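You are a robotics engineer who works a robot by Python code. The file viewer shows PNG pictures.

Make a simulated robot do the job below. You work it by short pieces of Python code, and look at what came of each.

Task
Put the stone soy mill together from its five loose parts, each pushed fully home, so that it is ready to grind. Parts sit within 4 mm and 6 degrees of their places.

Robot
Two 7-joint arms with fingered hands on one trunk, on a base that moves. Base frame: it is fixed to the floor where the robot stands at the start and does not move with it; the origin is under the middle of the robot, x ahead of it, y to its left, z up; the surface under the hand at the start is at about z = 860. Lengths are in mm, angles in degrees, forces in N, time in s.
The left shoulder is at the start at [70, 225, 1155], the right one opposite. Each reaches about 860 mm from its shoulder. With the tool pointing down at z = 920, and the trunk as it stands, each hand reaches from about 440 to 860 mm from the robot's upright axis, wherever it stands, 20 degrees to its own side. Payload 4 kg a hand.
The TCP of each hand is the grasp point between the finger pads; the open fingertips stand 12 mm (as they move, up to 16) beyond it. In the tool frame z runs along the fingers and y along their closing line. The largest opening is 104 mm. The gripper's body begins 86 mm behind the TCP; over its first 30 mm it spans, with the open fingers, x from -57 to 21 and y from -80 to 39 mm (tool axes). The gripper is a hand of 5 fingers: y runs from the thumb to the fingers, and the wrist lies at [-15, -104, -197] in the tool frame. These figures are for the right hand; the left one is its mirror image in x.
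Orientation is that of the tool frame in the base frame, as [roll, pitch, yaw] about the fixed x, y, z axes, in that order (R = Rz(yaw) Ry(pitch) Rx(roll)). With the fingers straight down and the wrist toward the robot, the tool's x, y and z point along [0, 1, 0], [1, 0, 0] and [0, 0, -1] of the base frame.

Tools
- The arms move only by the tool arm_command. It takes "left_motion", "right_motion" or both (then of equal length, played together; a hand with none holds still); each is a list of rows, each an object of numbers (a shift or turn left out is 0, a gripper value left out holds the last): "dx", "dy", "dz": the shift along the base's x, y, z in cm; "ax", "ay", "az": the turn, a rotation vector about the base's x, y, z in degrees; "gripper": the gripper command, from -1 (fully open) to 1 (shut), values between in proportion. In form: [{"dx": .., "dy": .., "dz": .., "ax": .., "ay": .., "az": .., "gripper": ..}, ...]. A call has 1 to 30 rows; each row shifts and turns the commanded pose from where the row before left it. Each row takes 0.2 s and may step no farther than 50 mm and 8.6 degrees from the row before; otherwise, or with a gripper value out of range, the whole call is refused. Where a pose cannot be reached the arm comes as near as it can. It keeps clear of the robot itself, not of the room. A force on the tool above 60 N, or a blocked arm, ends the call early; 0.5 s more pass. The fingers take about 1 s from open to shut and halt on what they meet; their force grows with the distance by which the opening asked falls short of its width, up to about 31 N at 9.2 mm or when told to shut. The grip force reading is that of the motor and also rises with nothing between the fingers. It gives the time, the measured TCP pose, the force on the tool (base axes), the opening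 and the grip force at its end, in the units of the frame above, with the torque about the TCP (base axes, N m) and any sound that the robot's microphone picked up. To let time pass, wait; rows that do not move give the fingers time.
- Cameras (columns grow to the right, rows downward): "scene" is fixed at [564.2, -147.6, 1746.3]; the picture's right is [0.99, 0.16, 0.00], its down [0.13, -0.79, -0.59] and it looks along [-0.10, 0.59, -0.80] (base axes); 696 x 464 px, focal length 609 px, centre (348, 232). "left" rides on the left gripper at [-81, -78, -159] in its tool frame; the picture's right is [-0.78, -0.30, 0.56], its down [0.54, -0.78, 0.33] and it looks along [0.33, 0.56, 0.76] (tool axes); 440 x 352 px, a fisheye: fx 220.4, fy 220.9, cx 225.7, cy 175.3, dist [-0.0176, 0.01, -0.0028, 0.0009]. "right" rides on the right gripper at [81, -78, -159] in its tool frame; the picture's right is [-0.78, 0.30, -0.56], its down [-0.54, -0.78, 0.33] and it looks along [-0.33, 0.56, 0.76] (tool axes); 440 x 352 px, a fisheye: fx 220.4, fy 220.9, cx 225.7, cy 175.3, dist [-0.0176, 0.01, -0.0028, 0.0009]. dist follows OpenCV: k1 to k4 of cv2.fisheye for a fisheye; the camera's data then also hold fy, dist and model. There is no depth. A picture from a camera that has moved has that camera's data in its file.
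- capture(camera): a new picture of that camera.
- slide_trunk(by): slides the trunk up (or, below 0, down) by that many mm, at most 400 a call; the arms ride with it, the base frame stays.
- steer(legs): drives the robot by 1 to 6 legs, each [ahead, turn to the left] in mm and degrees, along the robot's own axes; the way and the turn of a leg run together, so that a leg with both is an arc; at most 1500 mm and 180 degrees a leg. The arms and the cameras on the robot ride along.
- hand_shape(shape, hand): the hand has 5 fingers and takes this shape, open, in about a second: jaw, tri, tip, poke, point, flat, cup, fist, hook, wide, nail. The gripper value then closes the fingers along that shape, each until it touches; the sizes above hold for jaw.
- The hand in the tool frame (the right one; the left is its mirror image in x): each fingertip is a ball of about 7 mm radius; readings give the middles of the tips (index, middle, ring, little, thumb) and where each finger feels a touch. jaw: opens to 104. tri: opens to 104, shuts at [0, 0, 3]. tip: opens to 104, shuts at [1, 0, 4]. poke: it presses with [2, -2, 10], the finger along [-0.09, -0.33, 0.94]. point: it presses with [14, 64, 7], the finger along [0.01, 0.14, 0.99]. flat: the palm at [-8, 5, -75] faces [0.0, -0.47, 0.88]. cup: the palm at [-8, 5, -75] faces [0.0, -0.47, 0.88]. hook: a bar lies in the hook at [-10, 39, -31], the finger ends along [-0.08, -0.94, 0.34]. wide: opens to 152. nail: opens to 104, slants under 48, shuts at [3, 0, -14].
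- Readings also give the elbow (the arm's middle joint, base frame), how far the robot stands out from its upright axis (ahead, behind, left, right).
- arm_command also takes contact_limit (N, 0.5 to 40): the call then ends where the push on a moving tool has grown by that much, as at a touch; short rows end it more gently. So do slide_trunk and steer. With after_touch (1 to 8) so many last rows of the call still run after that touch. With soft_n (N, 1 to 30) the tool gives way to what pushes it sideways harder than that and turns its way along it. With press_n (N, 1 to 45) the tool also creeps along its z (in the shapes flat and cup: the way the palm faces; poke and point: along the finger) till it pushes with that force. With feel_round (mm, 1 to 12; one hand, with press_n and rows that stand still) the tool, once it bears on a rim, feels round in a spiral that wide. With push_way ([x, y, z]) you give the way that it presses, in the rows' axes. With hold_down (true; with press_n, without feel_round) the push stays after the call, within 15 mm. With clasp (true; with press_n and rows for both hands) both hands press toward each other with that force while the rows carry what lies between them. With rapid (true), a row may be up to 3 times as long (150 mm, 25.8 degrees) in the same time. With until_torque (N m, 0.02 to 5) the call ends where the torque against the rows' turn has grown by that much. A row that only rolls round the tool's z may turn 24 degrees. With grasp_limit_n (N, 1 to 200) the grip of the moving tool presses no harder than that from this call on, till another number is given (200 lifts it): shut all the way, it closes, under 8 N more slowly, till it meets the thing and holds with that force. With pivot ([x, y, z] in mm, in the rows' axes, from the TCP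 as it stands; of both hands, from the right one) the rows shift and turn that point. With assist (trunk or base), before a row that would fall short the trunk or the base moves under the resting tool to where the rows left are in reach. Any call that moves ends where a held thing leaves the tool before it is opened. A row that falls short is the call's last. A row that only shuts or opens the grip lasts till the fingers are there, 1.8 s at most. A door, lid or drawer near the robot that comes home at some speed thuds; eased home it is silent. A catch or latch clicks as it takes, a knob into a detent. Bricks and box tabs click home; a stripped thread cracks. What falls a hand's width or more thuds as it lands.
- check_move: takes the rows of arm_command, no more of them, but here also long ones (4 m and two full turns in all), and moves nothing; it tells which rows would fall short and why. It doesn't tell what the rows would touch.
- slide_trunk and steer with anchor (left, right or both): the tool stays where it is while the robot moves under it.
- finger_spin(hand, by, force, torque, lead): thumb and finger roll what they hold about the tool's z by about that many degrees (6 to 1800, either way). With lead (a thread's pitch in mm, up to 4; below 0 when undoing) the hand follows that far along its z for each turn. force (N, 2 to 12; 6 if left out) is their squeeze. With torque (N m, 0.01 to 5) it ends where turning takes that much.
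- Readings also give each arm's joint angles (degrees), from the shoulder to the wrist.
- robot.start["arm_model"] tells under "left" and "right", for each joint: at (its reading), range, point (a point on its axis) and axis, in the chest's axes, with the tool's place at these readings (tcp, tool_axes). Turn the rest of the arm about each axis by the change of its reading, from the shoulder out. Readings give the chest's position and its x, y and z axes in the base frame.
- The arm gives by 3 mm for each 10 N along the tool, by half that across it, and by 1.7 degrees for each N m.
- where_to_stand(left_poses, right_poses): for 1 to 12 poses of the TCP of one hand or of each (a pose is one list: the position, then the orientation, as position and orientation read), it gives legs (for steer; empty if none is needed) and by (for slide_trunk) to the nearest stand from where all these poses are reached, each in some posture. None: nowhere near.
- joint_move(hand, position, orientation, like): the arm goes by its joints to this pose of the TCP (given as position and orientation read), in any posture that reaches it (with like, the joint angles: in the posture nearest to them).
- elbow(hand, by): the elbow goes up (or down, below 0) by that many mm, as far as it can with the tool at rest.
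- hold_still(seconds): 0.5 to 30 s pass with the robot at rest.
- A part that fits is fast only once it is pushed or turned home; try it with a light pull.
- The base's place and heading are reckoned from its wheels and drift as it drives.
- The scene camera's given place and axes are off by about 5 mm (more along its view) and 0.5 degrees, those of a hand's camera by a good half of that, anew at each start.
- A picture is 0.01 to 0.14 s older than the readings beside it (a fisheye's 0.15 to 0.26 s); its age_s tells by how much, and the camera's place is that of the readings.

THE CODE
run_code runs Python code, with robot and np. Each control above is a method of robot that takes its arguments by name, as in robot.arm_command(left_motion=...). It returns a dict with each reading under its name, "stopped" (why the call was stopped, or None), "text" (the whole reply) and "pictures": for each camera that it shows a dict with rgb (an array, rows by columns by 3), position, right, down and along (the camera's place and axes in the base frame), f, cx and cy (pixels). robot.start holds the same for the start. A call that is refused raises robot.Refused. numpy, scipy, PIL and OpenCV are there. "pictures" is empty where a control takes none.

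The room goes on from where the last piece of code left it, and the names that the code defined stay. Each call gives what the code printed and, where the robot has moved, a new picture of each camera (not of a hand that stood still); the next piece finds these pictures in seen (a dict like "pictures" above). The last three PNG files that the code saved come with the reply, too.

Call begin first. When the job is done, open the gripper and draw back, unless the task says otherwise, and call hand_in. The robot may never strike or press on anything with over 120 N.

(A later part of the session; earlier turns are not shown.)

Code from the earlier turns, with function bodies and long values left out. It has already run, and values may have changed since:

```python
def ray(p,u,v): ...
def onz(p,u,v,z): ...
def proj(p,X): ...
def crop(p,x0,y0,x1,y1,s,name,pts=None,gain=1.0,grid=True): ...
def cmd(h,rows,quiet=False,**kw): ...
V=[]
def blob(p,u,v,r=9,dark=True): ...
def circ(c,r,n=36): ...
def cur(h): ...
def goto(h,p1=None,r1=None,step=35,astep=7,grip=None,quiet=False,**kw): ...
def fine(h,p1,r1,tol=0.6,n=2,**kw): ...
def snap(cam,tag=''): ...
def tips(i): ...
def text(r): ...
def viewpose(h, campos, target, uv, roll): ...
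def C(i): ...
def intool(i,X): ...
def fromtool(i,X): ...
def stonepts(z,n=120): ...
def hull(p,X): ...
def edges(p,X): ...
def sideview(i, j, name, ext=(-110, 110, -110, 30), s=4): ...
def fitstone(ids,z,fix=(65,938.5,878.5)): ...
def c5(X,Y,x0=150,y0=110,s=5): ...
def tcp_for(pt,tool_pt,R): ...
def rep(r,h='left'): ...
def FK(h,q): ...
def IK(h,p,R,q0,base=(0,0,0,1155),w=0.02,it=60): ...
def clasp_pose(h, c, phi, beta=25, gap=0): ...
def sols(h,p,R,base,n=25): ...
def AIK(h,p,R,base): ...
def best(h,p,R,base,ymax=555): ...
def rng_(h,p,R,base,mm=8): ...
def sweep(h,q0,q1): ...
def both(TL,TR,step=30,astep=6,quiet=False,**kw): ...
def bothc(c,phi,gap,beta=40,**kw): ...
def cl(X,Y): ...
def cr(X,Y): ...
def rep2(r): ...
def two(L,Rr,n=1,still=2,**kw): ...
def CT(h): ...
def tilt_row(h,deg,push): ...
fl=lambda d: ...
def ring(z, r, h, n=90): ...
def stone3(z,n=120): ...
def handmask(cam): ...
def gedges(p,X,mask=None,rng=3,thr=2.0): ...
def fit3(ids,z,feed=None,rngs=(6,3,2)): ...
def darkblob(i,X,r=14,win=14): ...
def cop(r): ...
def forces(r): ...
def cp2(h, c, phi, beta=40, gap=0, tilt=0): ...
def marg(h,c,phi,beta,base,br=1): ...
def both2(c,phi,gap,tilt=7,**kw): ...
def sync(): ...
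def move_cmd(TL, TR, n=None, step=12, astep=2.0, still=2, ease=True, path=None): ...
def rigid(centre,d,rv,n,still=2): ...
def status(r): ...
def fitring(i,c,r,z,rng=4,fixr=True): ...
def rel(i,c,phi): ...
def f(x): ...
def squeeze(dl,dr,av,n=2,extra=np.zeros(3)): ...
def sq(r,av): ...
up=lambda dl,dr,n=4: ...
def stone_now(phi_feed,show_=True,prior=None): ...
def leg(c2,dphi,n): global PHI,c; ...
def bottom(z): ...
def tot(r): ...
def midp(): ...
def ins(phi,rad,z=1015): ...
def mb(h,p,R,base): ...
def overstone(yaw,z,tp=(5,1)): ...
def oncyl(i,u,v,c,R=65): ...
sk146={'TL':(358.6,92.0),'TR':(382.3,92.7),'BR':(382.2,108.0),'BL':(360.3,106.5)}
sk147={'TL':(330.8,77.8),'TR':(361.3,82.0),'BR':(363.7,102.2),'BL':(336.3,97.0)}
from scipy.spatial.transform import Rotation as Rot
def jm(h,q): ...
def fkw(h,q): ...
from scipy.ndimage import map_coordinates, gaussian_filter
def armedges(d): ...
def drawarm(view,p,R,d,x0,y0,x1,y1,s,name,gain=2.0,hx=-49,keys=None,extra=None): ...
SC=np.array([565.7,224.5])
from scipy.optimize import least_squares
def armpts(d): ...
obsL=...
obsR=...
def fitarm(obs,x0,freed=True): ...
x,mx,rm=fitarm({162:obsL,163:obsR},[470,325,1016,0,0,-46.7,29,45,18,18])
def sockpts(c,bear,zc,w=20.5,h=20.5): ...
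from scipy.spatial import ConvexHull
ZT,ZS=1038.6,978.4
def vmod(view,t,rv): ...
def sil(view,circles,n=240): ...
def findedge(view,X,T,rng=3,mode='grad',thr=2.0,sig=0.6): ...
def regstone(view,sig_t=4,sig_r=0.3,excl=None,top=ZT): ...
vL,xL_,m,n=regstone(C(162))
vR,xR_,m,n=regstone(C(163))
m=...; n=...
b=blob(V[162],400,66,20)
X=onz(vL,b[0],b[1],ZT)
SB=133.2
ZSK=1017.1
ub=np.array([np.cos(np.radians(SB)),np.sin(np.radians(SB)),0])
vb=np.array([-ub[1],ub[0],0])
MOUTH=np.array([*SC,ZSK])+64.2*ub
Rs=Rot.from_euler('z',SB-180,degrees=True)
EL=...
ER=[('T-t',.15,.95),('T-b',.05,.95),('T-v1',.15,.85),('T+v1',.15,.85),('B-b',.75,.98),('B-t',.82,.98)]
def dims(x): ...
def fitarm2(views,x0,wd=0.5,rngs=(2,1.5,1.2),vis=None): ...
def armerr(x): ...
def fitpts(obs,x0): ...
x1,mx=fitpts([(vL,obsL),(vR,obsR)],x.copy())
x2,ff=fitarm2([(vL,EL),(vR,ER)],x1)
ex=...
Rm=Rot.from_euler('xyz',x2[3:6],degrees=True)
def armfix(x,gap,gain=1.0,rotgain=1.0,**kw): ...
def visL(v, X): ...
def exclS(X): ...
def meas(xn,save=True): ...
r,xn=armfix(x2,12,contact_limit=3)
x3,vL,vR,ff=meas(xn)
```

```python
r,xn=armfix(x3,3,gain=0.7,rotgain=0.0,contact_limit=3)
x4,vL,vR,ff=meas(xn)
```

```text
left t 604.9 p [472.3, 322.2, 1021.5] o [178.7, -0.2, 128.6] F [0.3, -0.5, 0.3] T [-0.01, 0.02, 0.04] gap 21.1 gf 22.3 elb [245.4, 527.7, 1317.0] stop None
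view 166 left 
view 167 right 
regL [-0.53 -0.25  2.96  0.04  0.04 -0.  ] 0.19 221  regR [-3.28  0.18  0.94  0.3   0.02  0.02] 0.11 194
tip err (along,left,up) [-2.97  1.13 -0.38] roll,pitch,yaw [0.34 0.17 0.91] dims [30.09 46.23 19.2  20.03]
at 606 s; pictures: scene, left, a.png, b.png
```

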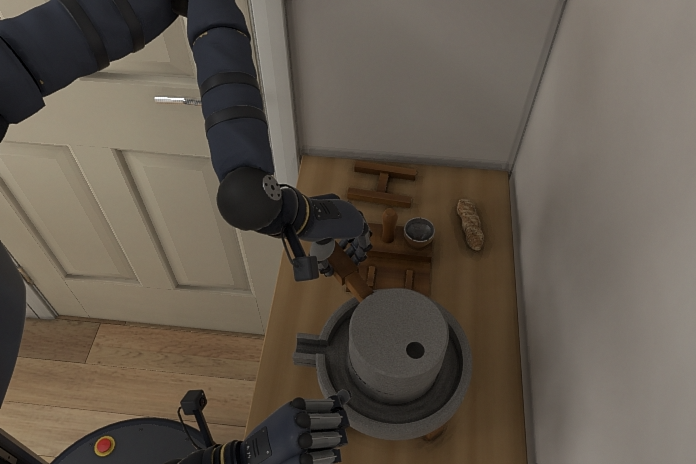

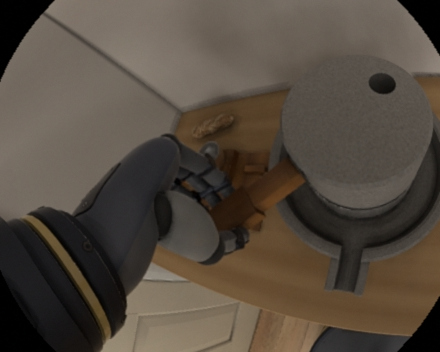

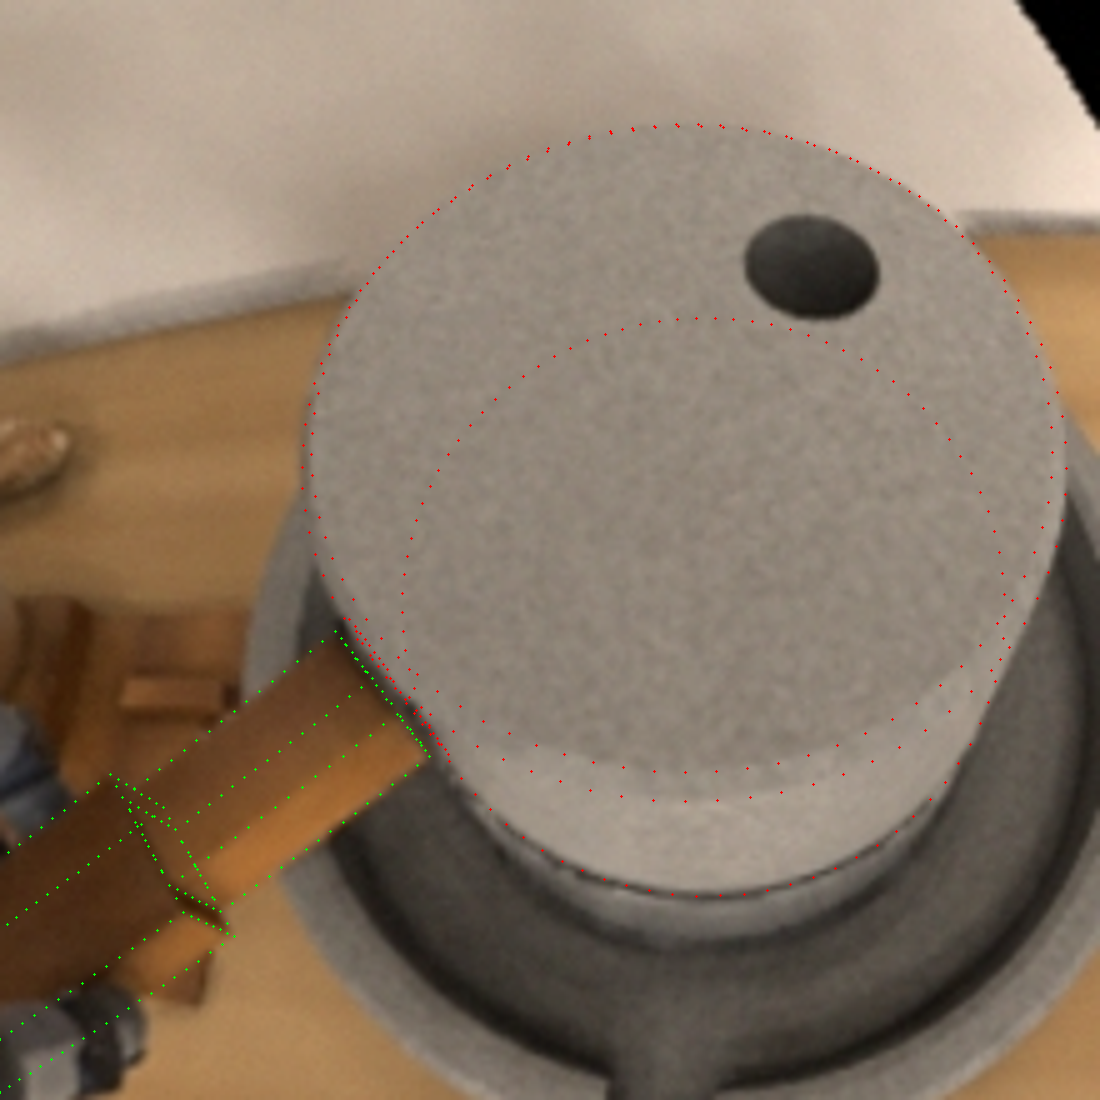

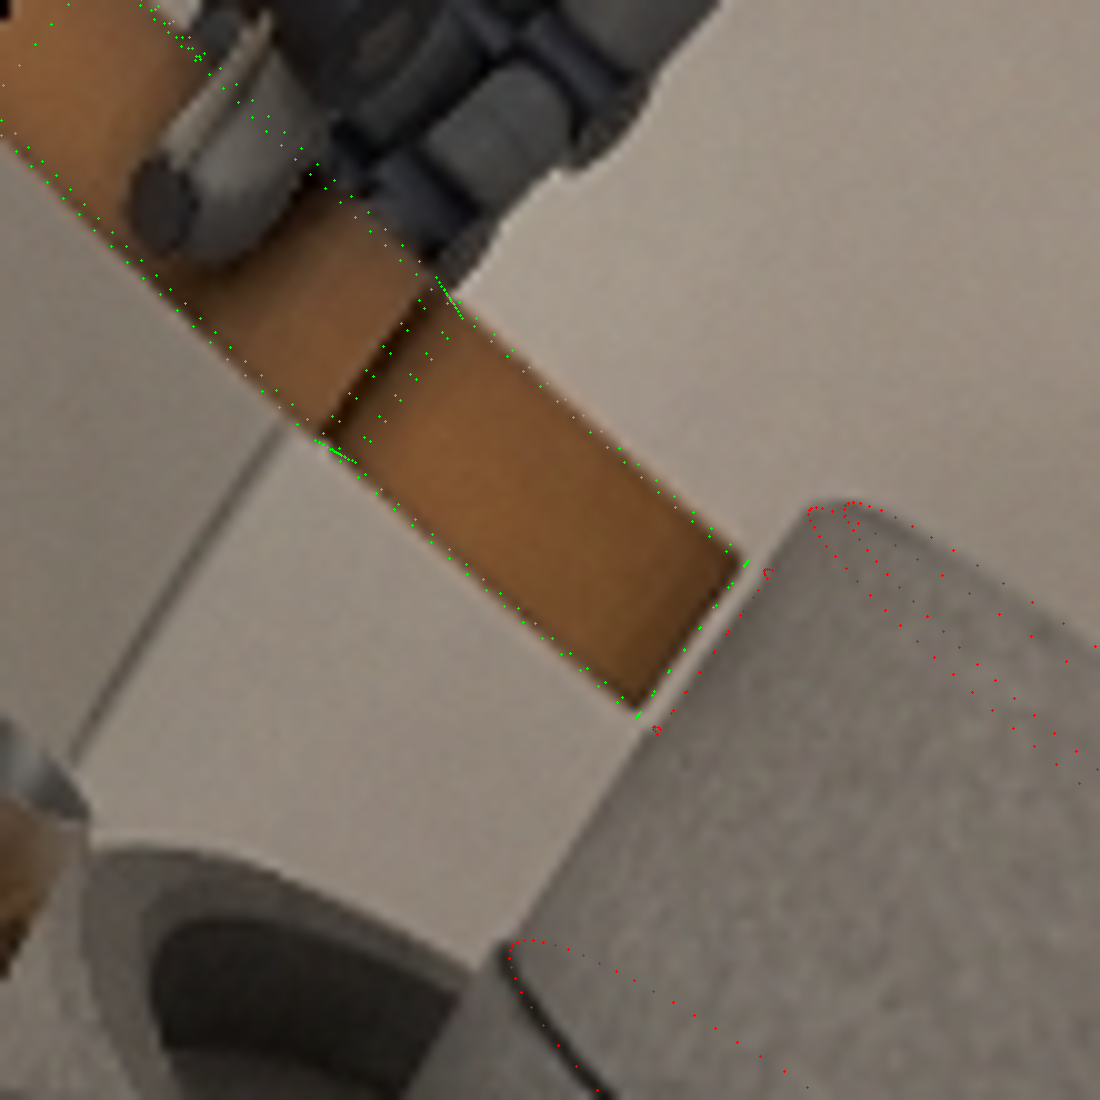

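```python
def mv(d,n=1,**k): 
    return [dict({'dx':float(d[0])/10/n,'dy':float(d[1])/10/n,'dz':float(d[2])/10/n},**k)]*n
def fr(r):
    Fv=np.array(r.get('left_mean force',r['left_contact_force'])); T=np.array(r['left_ft_torque'])
    print('   F(out,left,up) %.1f %.1f %.1f  T(about in-axis,left,up) %.2f %.2f %.2f'%(Fv@ub,-Fv@vb,Fv[2],-T@ub,-T@vb,T[2]), r.get('left_touch'))
    for k in r:
        if 'sound' in k or 'heard' in k: print(k,r[k])
r=cmd('left',mv(0.7*vb+[0,0,0.3]-0.5*ub)+mv(-12*ub,8)+[{},{}],contact_limit=3); fr(r)
pn=cur('left')[0]
xn=x4.copy(); xn[:3]+=(pn-np.array(fromtool(166,np.zeros(3))))
x5,vL,vR,ff=meas(xn)
```

```text
left t 608.2 p [478.5, 311.9, 1024.0] o [178.7, -0.2, 128.6] F [-0.1, -0.4, -1.6] T [0.01, 0.03, 0.03] gap 21.1 gf 21.9 elb [253.8, 521.1, 1314.2] stop None
   F(out,left,up) 0.1 0.7 -0.8  T(about in-axis,left,up) -0.02 0.03 0.03 [[-6.1, 15.3, 4.4], [11.5, 12.7, 3.8], [27.5, 10.2, 0.4], None, [0.6, -15.7, 3.6]]
view 168 left 
view 169 right 
regL [ 0.93 -0.02  1.87  0.01 -0.02 -0.  ] 0.19 217  regR [-3.34  0.23  1.01  0.29  0.01  0.02] 0.11 194
tip err (along,left,up) [ 9.9   0.5  -0.01] roll,pitch,yaw [0.7  1.1  0.83] dims [30.03 46.23 18.92 19.91]
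at 609 s; pictures: scene, left, a.png, b.png
```

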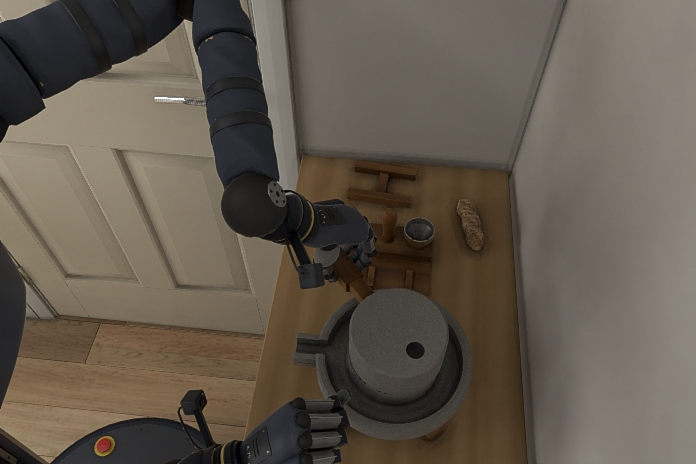

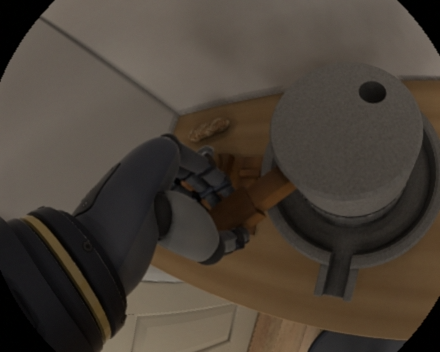

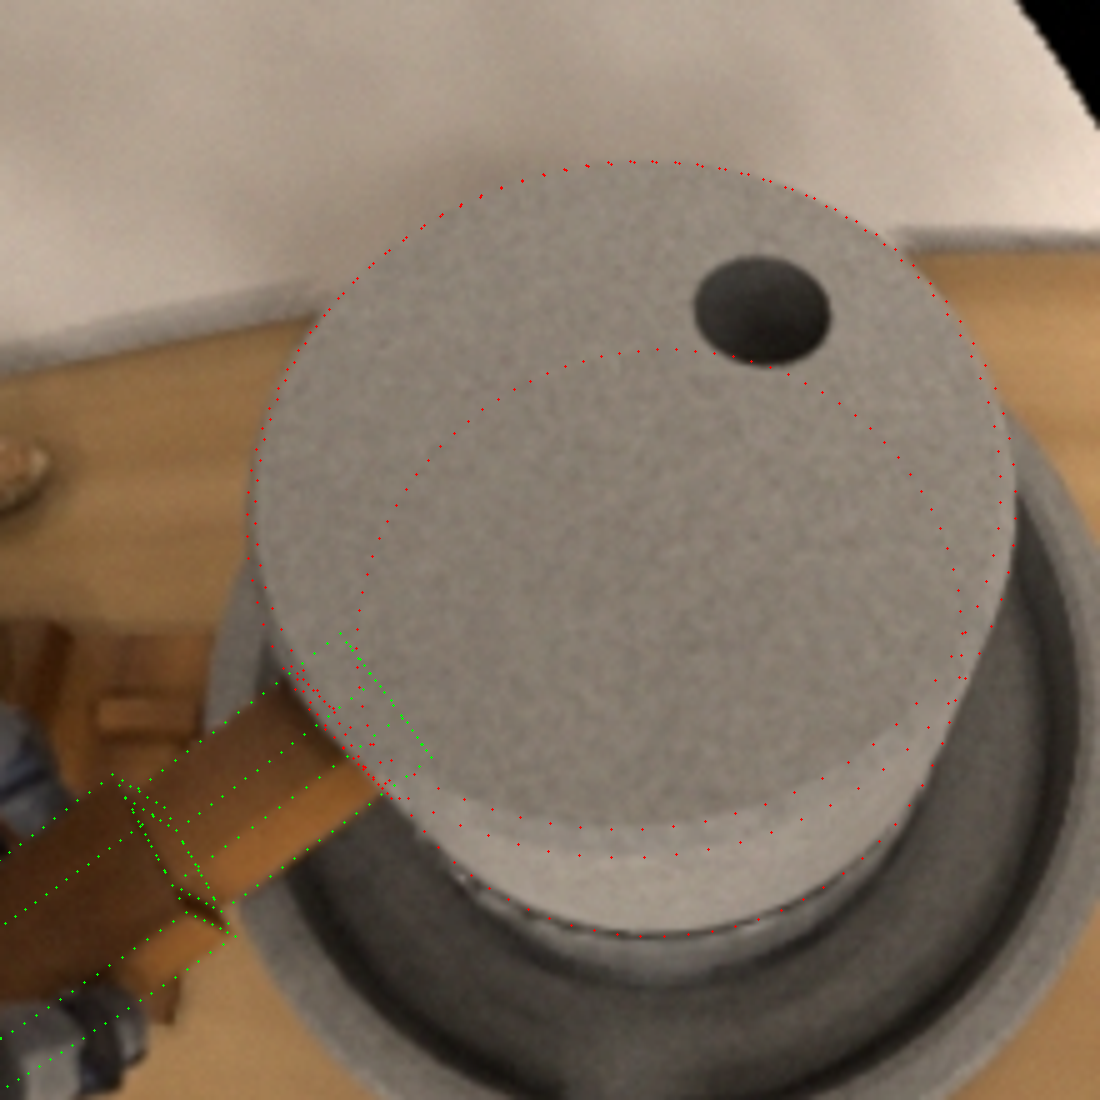

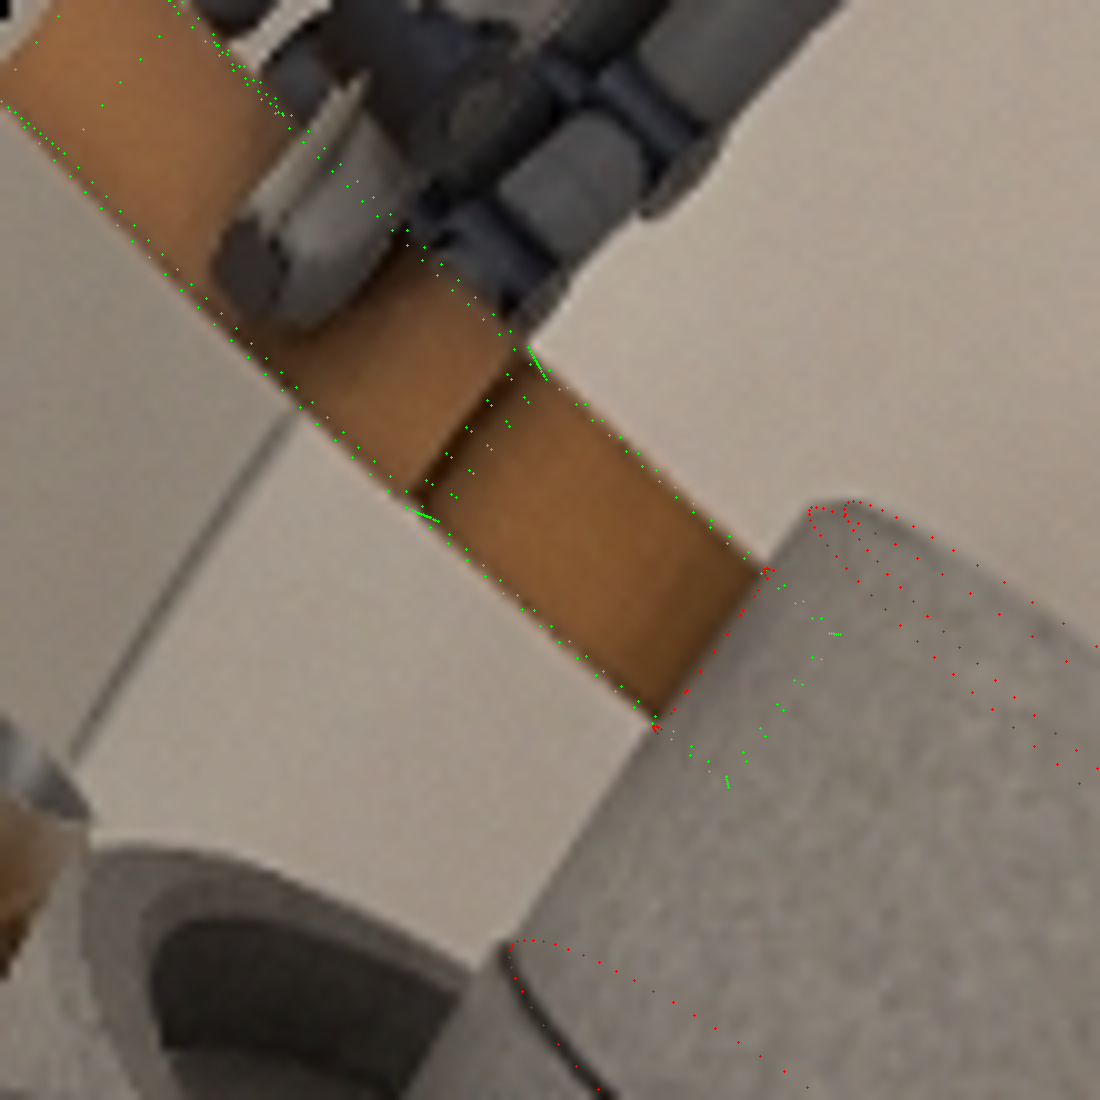

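```python
pA=cur('left')[0]
r=cmd('left',mv(np.array([0,0,-0.7])-2*ub)+mv(-18*ub,9)+[{},{}],contact_limit=6); fr(r)
print((pA-cur('left')[0])@ub+9.9)
if not r['stopped']:
    r=cmd('left',mv(-20*ub,13)+[{},{}],contact_limit=6); fr(r)
    print((pA-cur('left')[0])@ub+9.9)
j=snap('right'); i=snap('left')
crop(C(j),10,70,120,190,9,'b.png',gain=1.5)
crop(C(i),190,120,330,260,7,'a.png',gain=1.8)
```

```text
left t 611.8 p [492.3, 300.1, 1021.9] o [178.5, -0.1, 128.7] F [-0.3, 0.5, -0.5] T [-0.01, -0.01, 0.0] gap 21.2 gf 22.5 elb [269.1, 508.6, 1314.4] stop None
   F(out,left,up) -0.1 0.7 -0.7  T(about in-axis,left,up) 0.00 -0.01 0.00 [[-6.0, 14.9, 3.0], [11.3, 12.7, 3.9], [26.6, 12.2, 0.1], None, [0.2, -16.1, 2.8]]
29.755136115464843
left t 615.0 p [503.5, 288.2, 1022.3] o [178.6, -0.3, 129.0] F [-0.9, 3.3, -0.4] T [-0.01, -0.03, 0.03] gap 21.2 gf 22.1 elb [281.9, 494.1, 1312.1] stop stopped in row 13 (left hand): the force on the tool changed by as much as was asked; the commanded pose now lies on the row's line, as far along as the tool got
   F(out,left,up) 3.0 1.6 -0.4  T(about in-axis,left,up) 0.02 -0.03 0.03 [[-6.8, 15.6, 3.8], [11.0, 13.0, 4.4], [26.8, 12.2, 0.8], None, [1.9, -15.8, 3.2]]
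45.300024355786256
view 170 right 
view 171 left
at 616 s; pictures: scene, left, b.png, a.png
```

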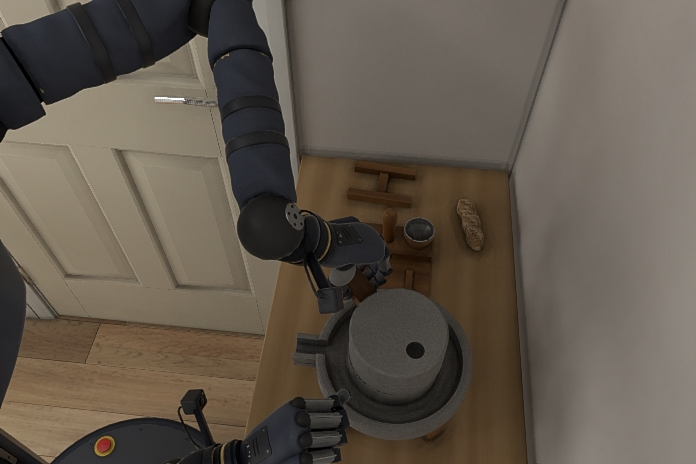

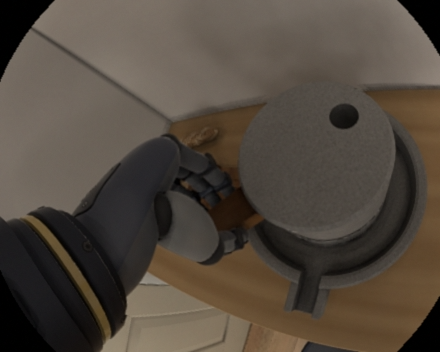

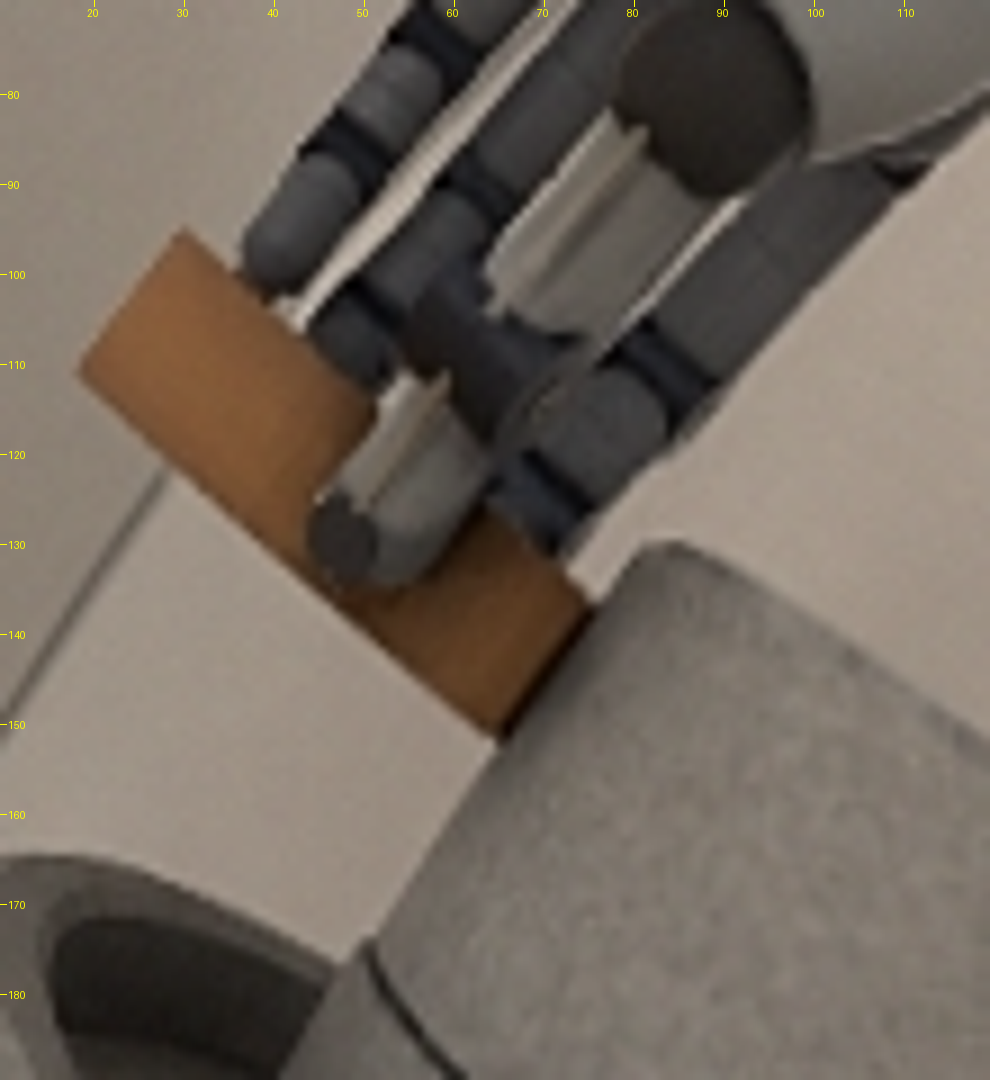

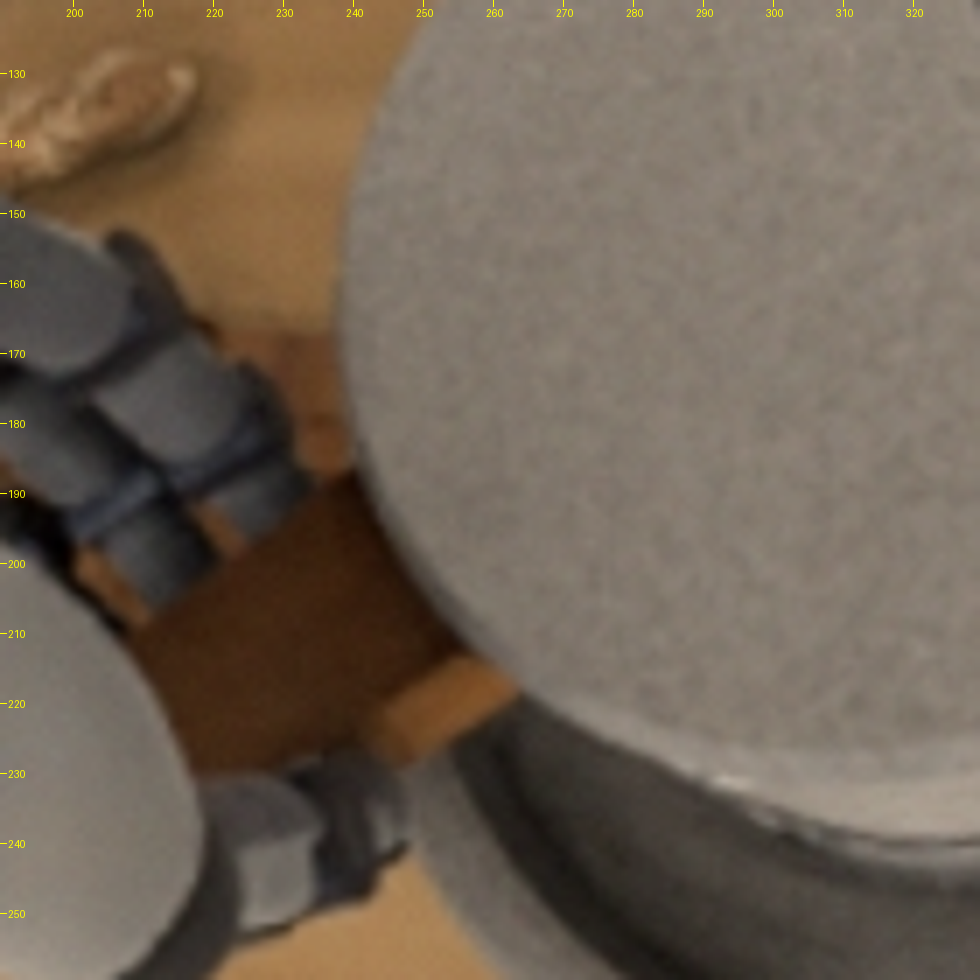

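```python
s0=snap('scene')
for k in range(8):
    r=cmd('left',mv(-1.2*ub)+[{},{}],quiet=True); 
    Fv=np.array(r['left_mean force'])
    print(k,'depth %.1f'%((pA-cur('left')[0])@ub+9.9),end=''); fr(r)
    if Fv@ub>15.5 or r['stopped']: break
print(r['text'][-400:])
j=snap('right'); i=snap('left')
crop(C(j),10,70,120,190,9,'b.png',gain=1.5)
v,b,m,n=regstone(C(j),excl=exclS); print(b)
```

```text
view 172 scene 
0 depth 45.4   F(out,left,up) 5.4 2.5 0.6  T(about in-axis,left,up) -0.04 -0.00 0.00 [[-6.0, 15.7, 4.0], [11.7, 13.1, 3.2], [26.9, 12.8, 0.8], None, [1.1, -16.8, 2.7]]
1 depth 45.3   F(out,left,up) 5.2 2.6 0.1  T(about in-axis,left,up) -0.02 0.01 0.02 [[-6.5, 15.1, 3.8], [10.7, 13.0, 4.0], [27.4, 11.9, 0.8], None, [0.4, -16.7, 2.6]]
2 depth 45.2   F(out,left,up) 7.4 2.4 0.7  T(about in-axis,left,up) -0.05 -0.02 0.01 [[-6.2, 14.7, 4.9], [11.4, 13.0, 3.8], [27.4, 12.4, 0.1], None, [0.1, -16.2, 3.0]]
3 depth 44.7   F(out,left,up) 9.3 1.7 -0.1  T(about in-axis,left,up) -0.03 -0.03 0.00 [[-5.6, 15.5, 3.9], [10.7, 13.4, 4.1], [27.2, 12.2, 0.3], None, [1.9, -16.2, 3.1]]
4 depth 45.0   F(out,left,up) 10.7 1.9 -0.2  T(about in-axis,left,up) -0.01 0.01 0.00 [[-6.0, 15.1, 4.4], [11.2, 12.7, 3.8], [27.1, 12.3, 0.7], None, [1.3, -15.6, 3.8]]
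5 depth 47.8   F(out,left,up) 11.7 1.4 -0.1  T(about in-axis,left,up) 0.00 0.00 -0.03 [[-6.2, 14.7, 4.3], [10.7, 12.7, 3.8], [26.7, 12.0, 0.3], None, [2.6, -15.7, 2.5]]
6 depth 47.9   F(out,left,up) 13.4 1.5 0.2  T(about in-axis,left,up) 0.01 0.04 -0.04 [[-6.3, 15.4, 4.3], [11.2, 13.0, 4.8], [26.6, 12.4, 1.7], None, [1.7, -15.2, 3.1]]
7 depth 55.6   F(out,left,up) 7.5 0.8 -0.0  T(about in-axis,left,up) -0.04 0.02 -0.04 [[-6.0, 15.6, 4.0], [10.8, 13.1, 4.3], [26.6, 12.0, 0.7], None, [-2.1, -16.0, 2.3]]
8.5, 34.8, -103.4, 112.0, 110.3, 82.5, -71.7]
right_elbow: [379.6, -297.7, 1114.5]
left joints allow a turn about the tool's z of: [70.0, -270.0]
trunk travel left (down, up): [-799.0, 141.0]
robot x, y, heading: [21.8, 29.1, 12.3]
stands out: [575.0, 270.0, 464.0, 465.0]
chest position: [24.8, 33.0, 1305.1]
chest axes: [[0.9769, 0.2136, 0.0002], [-0.2136, 0.9769, -0.0011], [-0.0005, 0.0011, 1.0]]
view 173 right 
view 174 left 
[-2.45  1.8   0.42  0.27 -0.07  0.05]
at 624 s; pictures: scene, left, b.png
```

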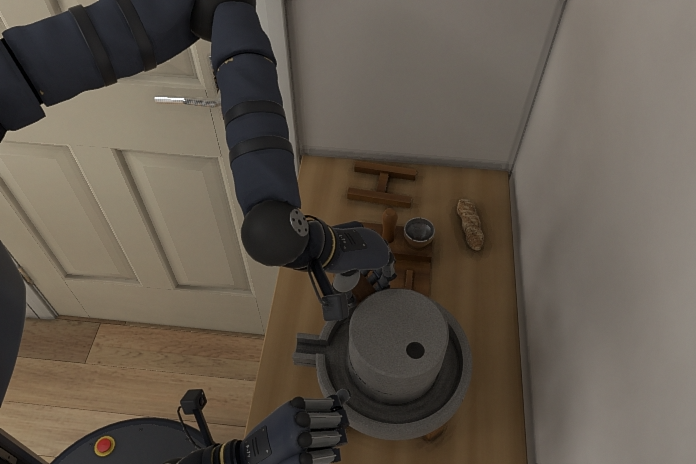

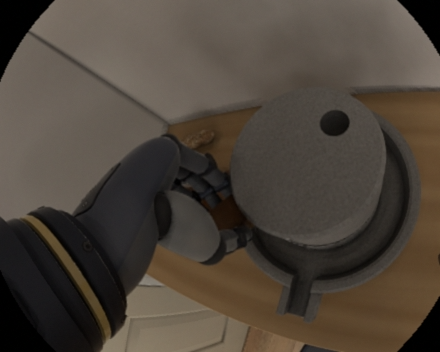

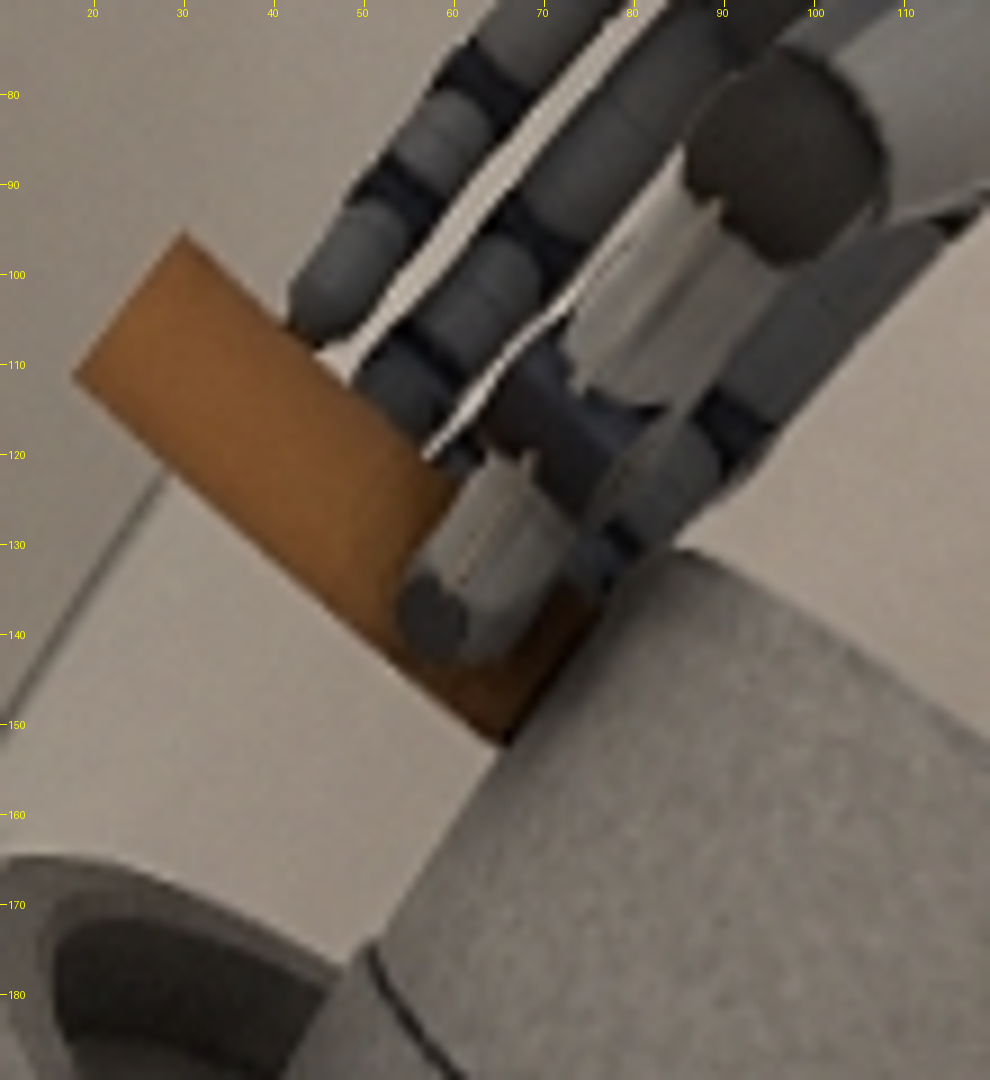

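```python
for k in range(7):
    r=cmd('left',mv(1.3*ub)+[{},{}],quiet=True); 
    Fv=np.array(r['left_mean force'])
    print(k,'depth %.1f'%((pA-cur('left')[0])@ub+9.9),end=''); fr(r)
    if Fv@ub<-3 or r['stopped']: break
j=snap('right'); i=snap('left')
crop(C(j),10,70,120,190,9,'b.png',gain=1.5)
```

```text
0 depth 55.7   F(out,left,up) 3.1 1.1 -0.9  T(about in-axis,left,up) 0.01 0.01 0.05 [[-5.7, 14.3, 4.1], [10.4, 13.0, 5.1], [27.3, 11.1, 0.3], None, [-2.1, -16.7, 2.7]]
1 depth 54.9   F(out,left,up) 0.1 1.6 -0.8  T(about in-axis,left,up) -0.01 0.02 0.06 [[-6.3, 15.1, 4.1], [10.9, 13.2, 3.9], [27.4, 11.3, 0.4], None, [-1.9, -16.2, 3.5]]
2 depth 54.5   F(out,left,up) -1.1 3.0 -0.5  T(about in-axis,left,up) 0.04 -0.03 0.07 [[-5.8, 15.3, 3.7], [11.2, 12.3, 3.9], [27.3, 12.2, 0.1], None, [-0.6, -15.6, 2.9]]
3 depth 51.6   F(out,left,up) -1.0 2.8 -0.2  T(about in-axis,left,up) 0.00 -0.03 0.07 [[-5.7, 15.9, 3.5], [10.3, 13.0, 4.1], [27.0, 12.5, 0.0], None, [-1.0, -16.0, 3.0]]
4 depth 51.8   F(out,left,up) -1.0 3.1 0.2  T(about in-axis,left,up) 0.00 -0.03 0.09 [[-6.2, 13.8, 4.0], [11.1, 12.6, 3.6], [27.1, 11.5, 0.3], None, [-0.7, -17.1, 2.7]]
5 depth 50.4   F(out,left,up) -1.3 3.2 0.1  T(about in-axis,left,up) -0.03 -0.06 0.09 [[-6.5, 14.0, 4.2], [11.7, 13.1, 3.8], [26.8, 11.6, -0.3], None, [0.0, -16.0, 2.7]]
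6 depth 48.3   F(out,left,up) -1.0 2.8 -0.1  T(about in-axis,left,up) -0.02 0.02 0.06 [[-5.9, 13.7, 4.5], [11.4, 13.2, 4.0], [26.2, 11.0, 0.0], None, [0.4, -16.4, 2.8]]
view 175 right 
view 176 left
at 630 s; pictures: scene, left, b.png
```

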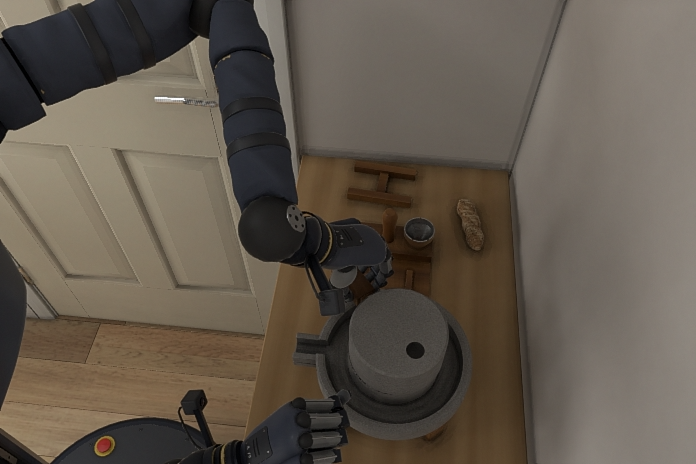

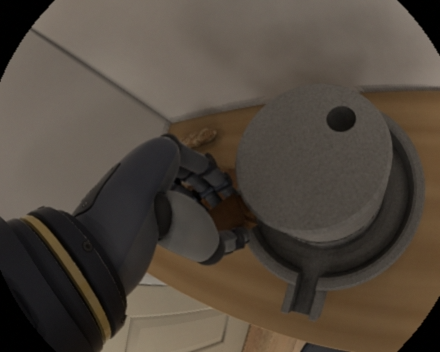

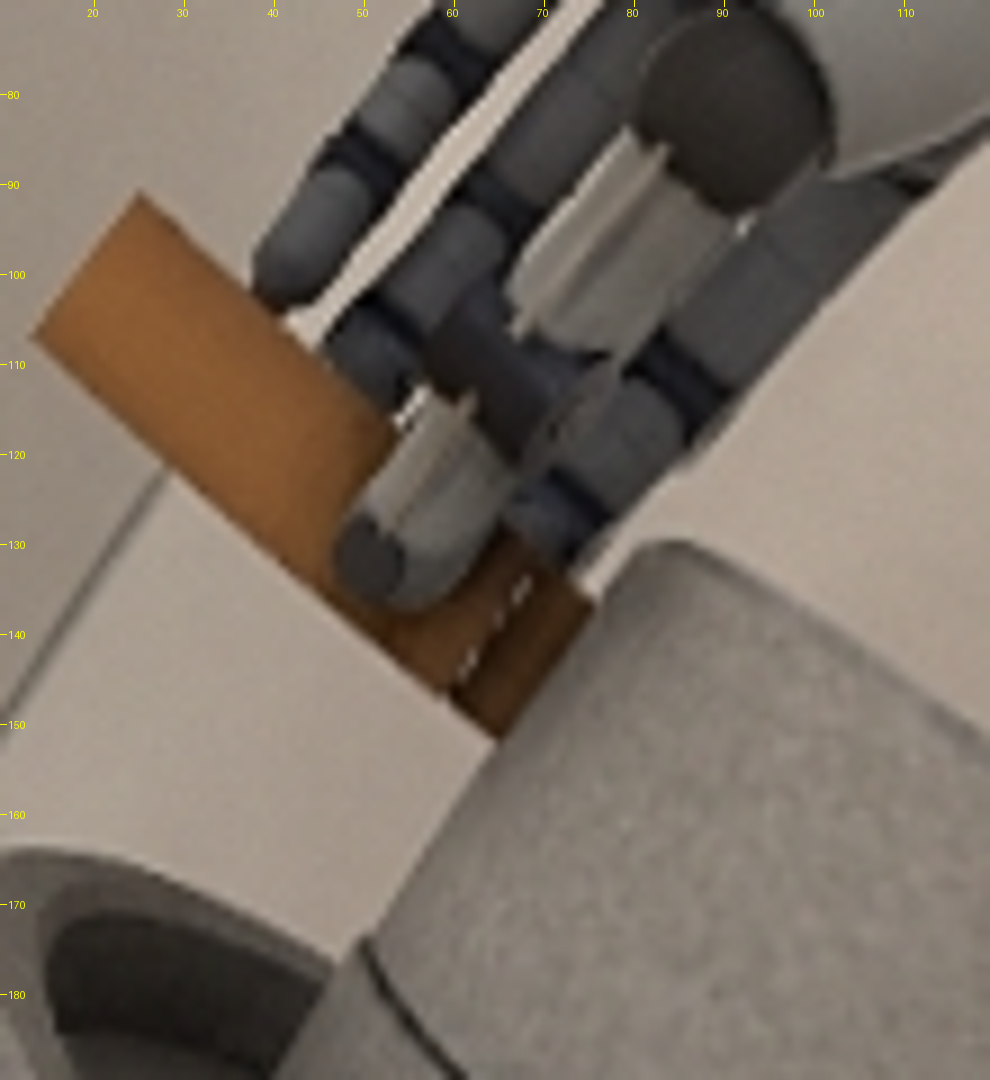

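```python
r=cmd('left',mv(-10*ub+1.0*(-vb),8)+[{},{}],contact_limit=9); fr(r)
print('depth %.1f'%((pA-cur('left')[0])@ub+9.9))
j=snap('right')
crop(C(j),10,70,120,190,9,'a.png',gain=1.5)
```

```text
left t 631.8 p [510.1, 280.8, 1020.6] o [178.6, -0.3, 129.2] F [1.5, 3.3, 0.6] T [0.03, -0.03, 0.07] gap 20.2 gf 22.0 elb [289.8, 487.4, 1312.0] stop None
   F(out,left,up) 2.1 2.9 0.1  T(about in-axis,left,up) 0.04 0.00 0.07 [[-6.1, 13.7, 3.7], [11.1, 13.5, 4.0], [26.9, 12.8, -0.5], None, [0.5, -16.1, 3.0]]
depth 55.0
view 177 right
at 632 s; pictures: scene, left, a.png
```

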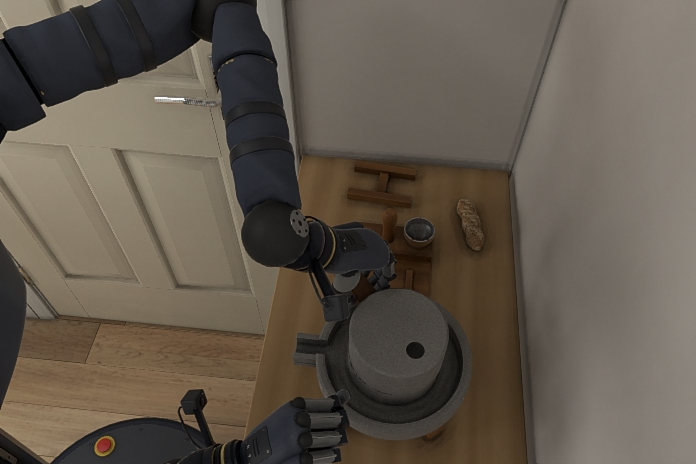

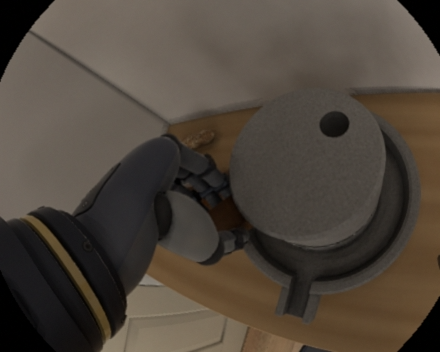

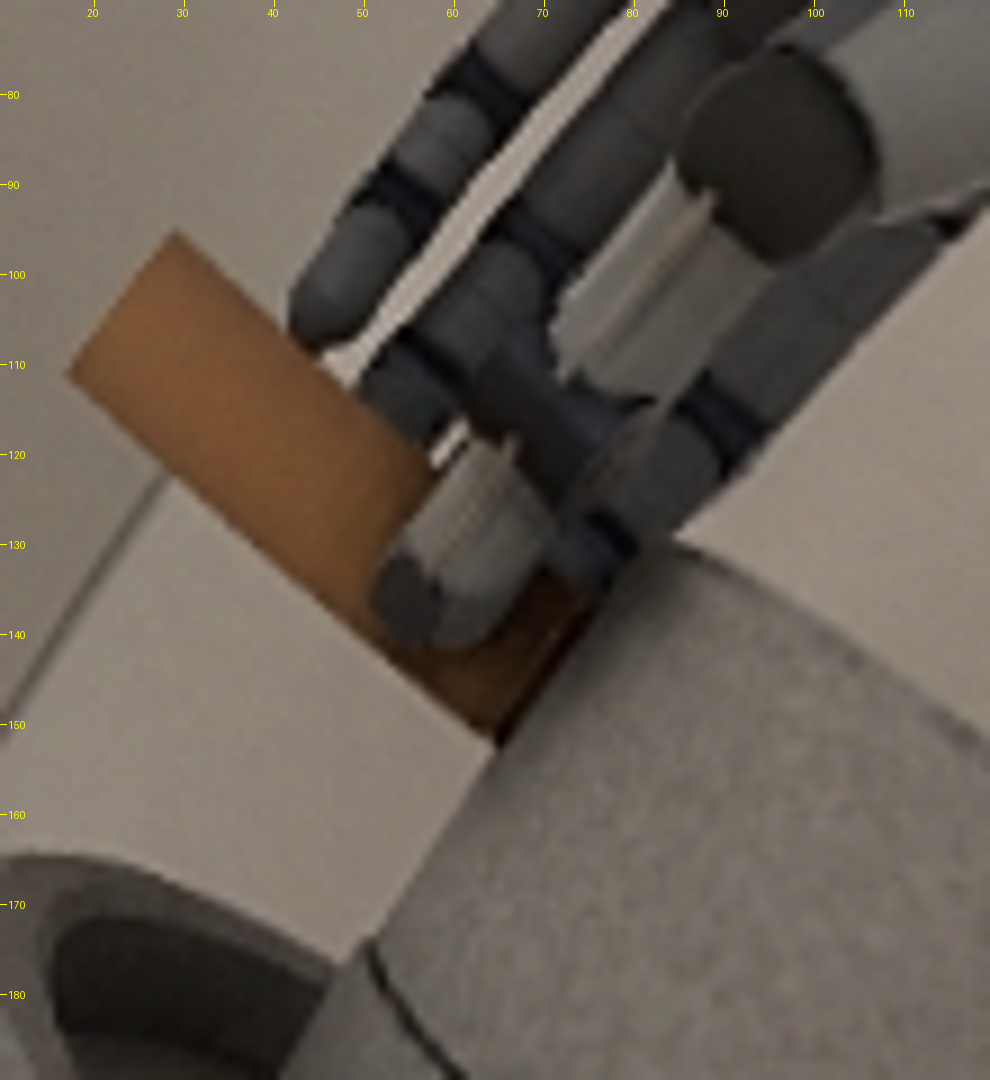

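```python
r=cmd('left',[{'gripper':0.45},{},{'gripper':0.3},{},{'gripper':0.0},{},{}]); fr(r)
if r['left_finger_gap']<45:
    r=cmd('left',[{'gripper':0.0},{},{}]); fr(r)
j=snap('right')
crop(C(j),10,70,120,190,9,'a.png',gain=1.5)
if r['left_finger_gap']>45 and not r.get('left_touch'):
    r=cmd('left',mv(8*ub+[0,0,4],2)+mv(15*ub+[0,0,45],5)+[{},{}],contact_limit=3); fr(r)
    j=snap('right'); i=snap('left')
    crop(C(j),10,70,120,190,9,'b.png',gain=1.5)
    crop(C(i),170,100,350,280,6,'c.png',gain=1.8)
```

```text
left t 634.9 p [510.3, 277.7, 1021.7] o [178.7, -0.2, 128.9] F [-0.1, -0.6, 0.1] T [-0.03, 0.0, -0.02] gap 50.3 gf 0.2 elb [290.5, 491.1, 1311.0] stop None
   F(out,left,up) 0.2 0.5 -0.1  T(about in-axis,left,up) -0.02 -0.02 -0.02 None
view 178 right 
left t 638.4 p [493.5, 296.2, 1068.2] o [178.7, -0.2, 128.9] F [-1.0, 0.2, -0.7] T [0.02, 0.0, 0.0] gap 50.3 gf 0.1 elb [265.0, 510.1, 1334.8] stop None
   F(out,left,up) -0.1 0.0 -0.0  T(about in-axis,left,up) 0.01 0.01 0.00 None
view 179 right 
view 180 left
at 639 s; pictures: scene, left, a.png, b.png, c.png
```

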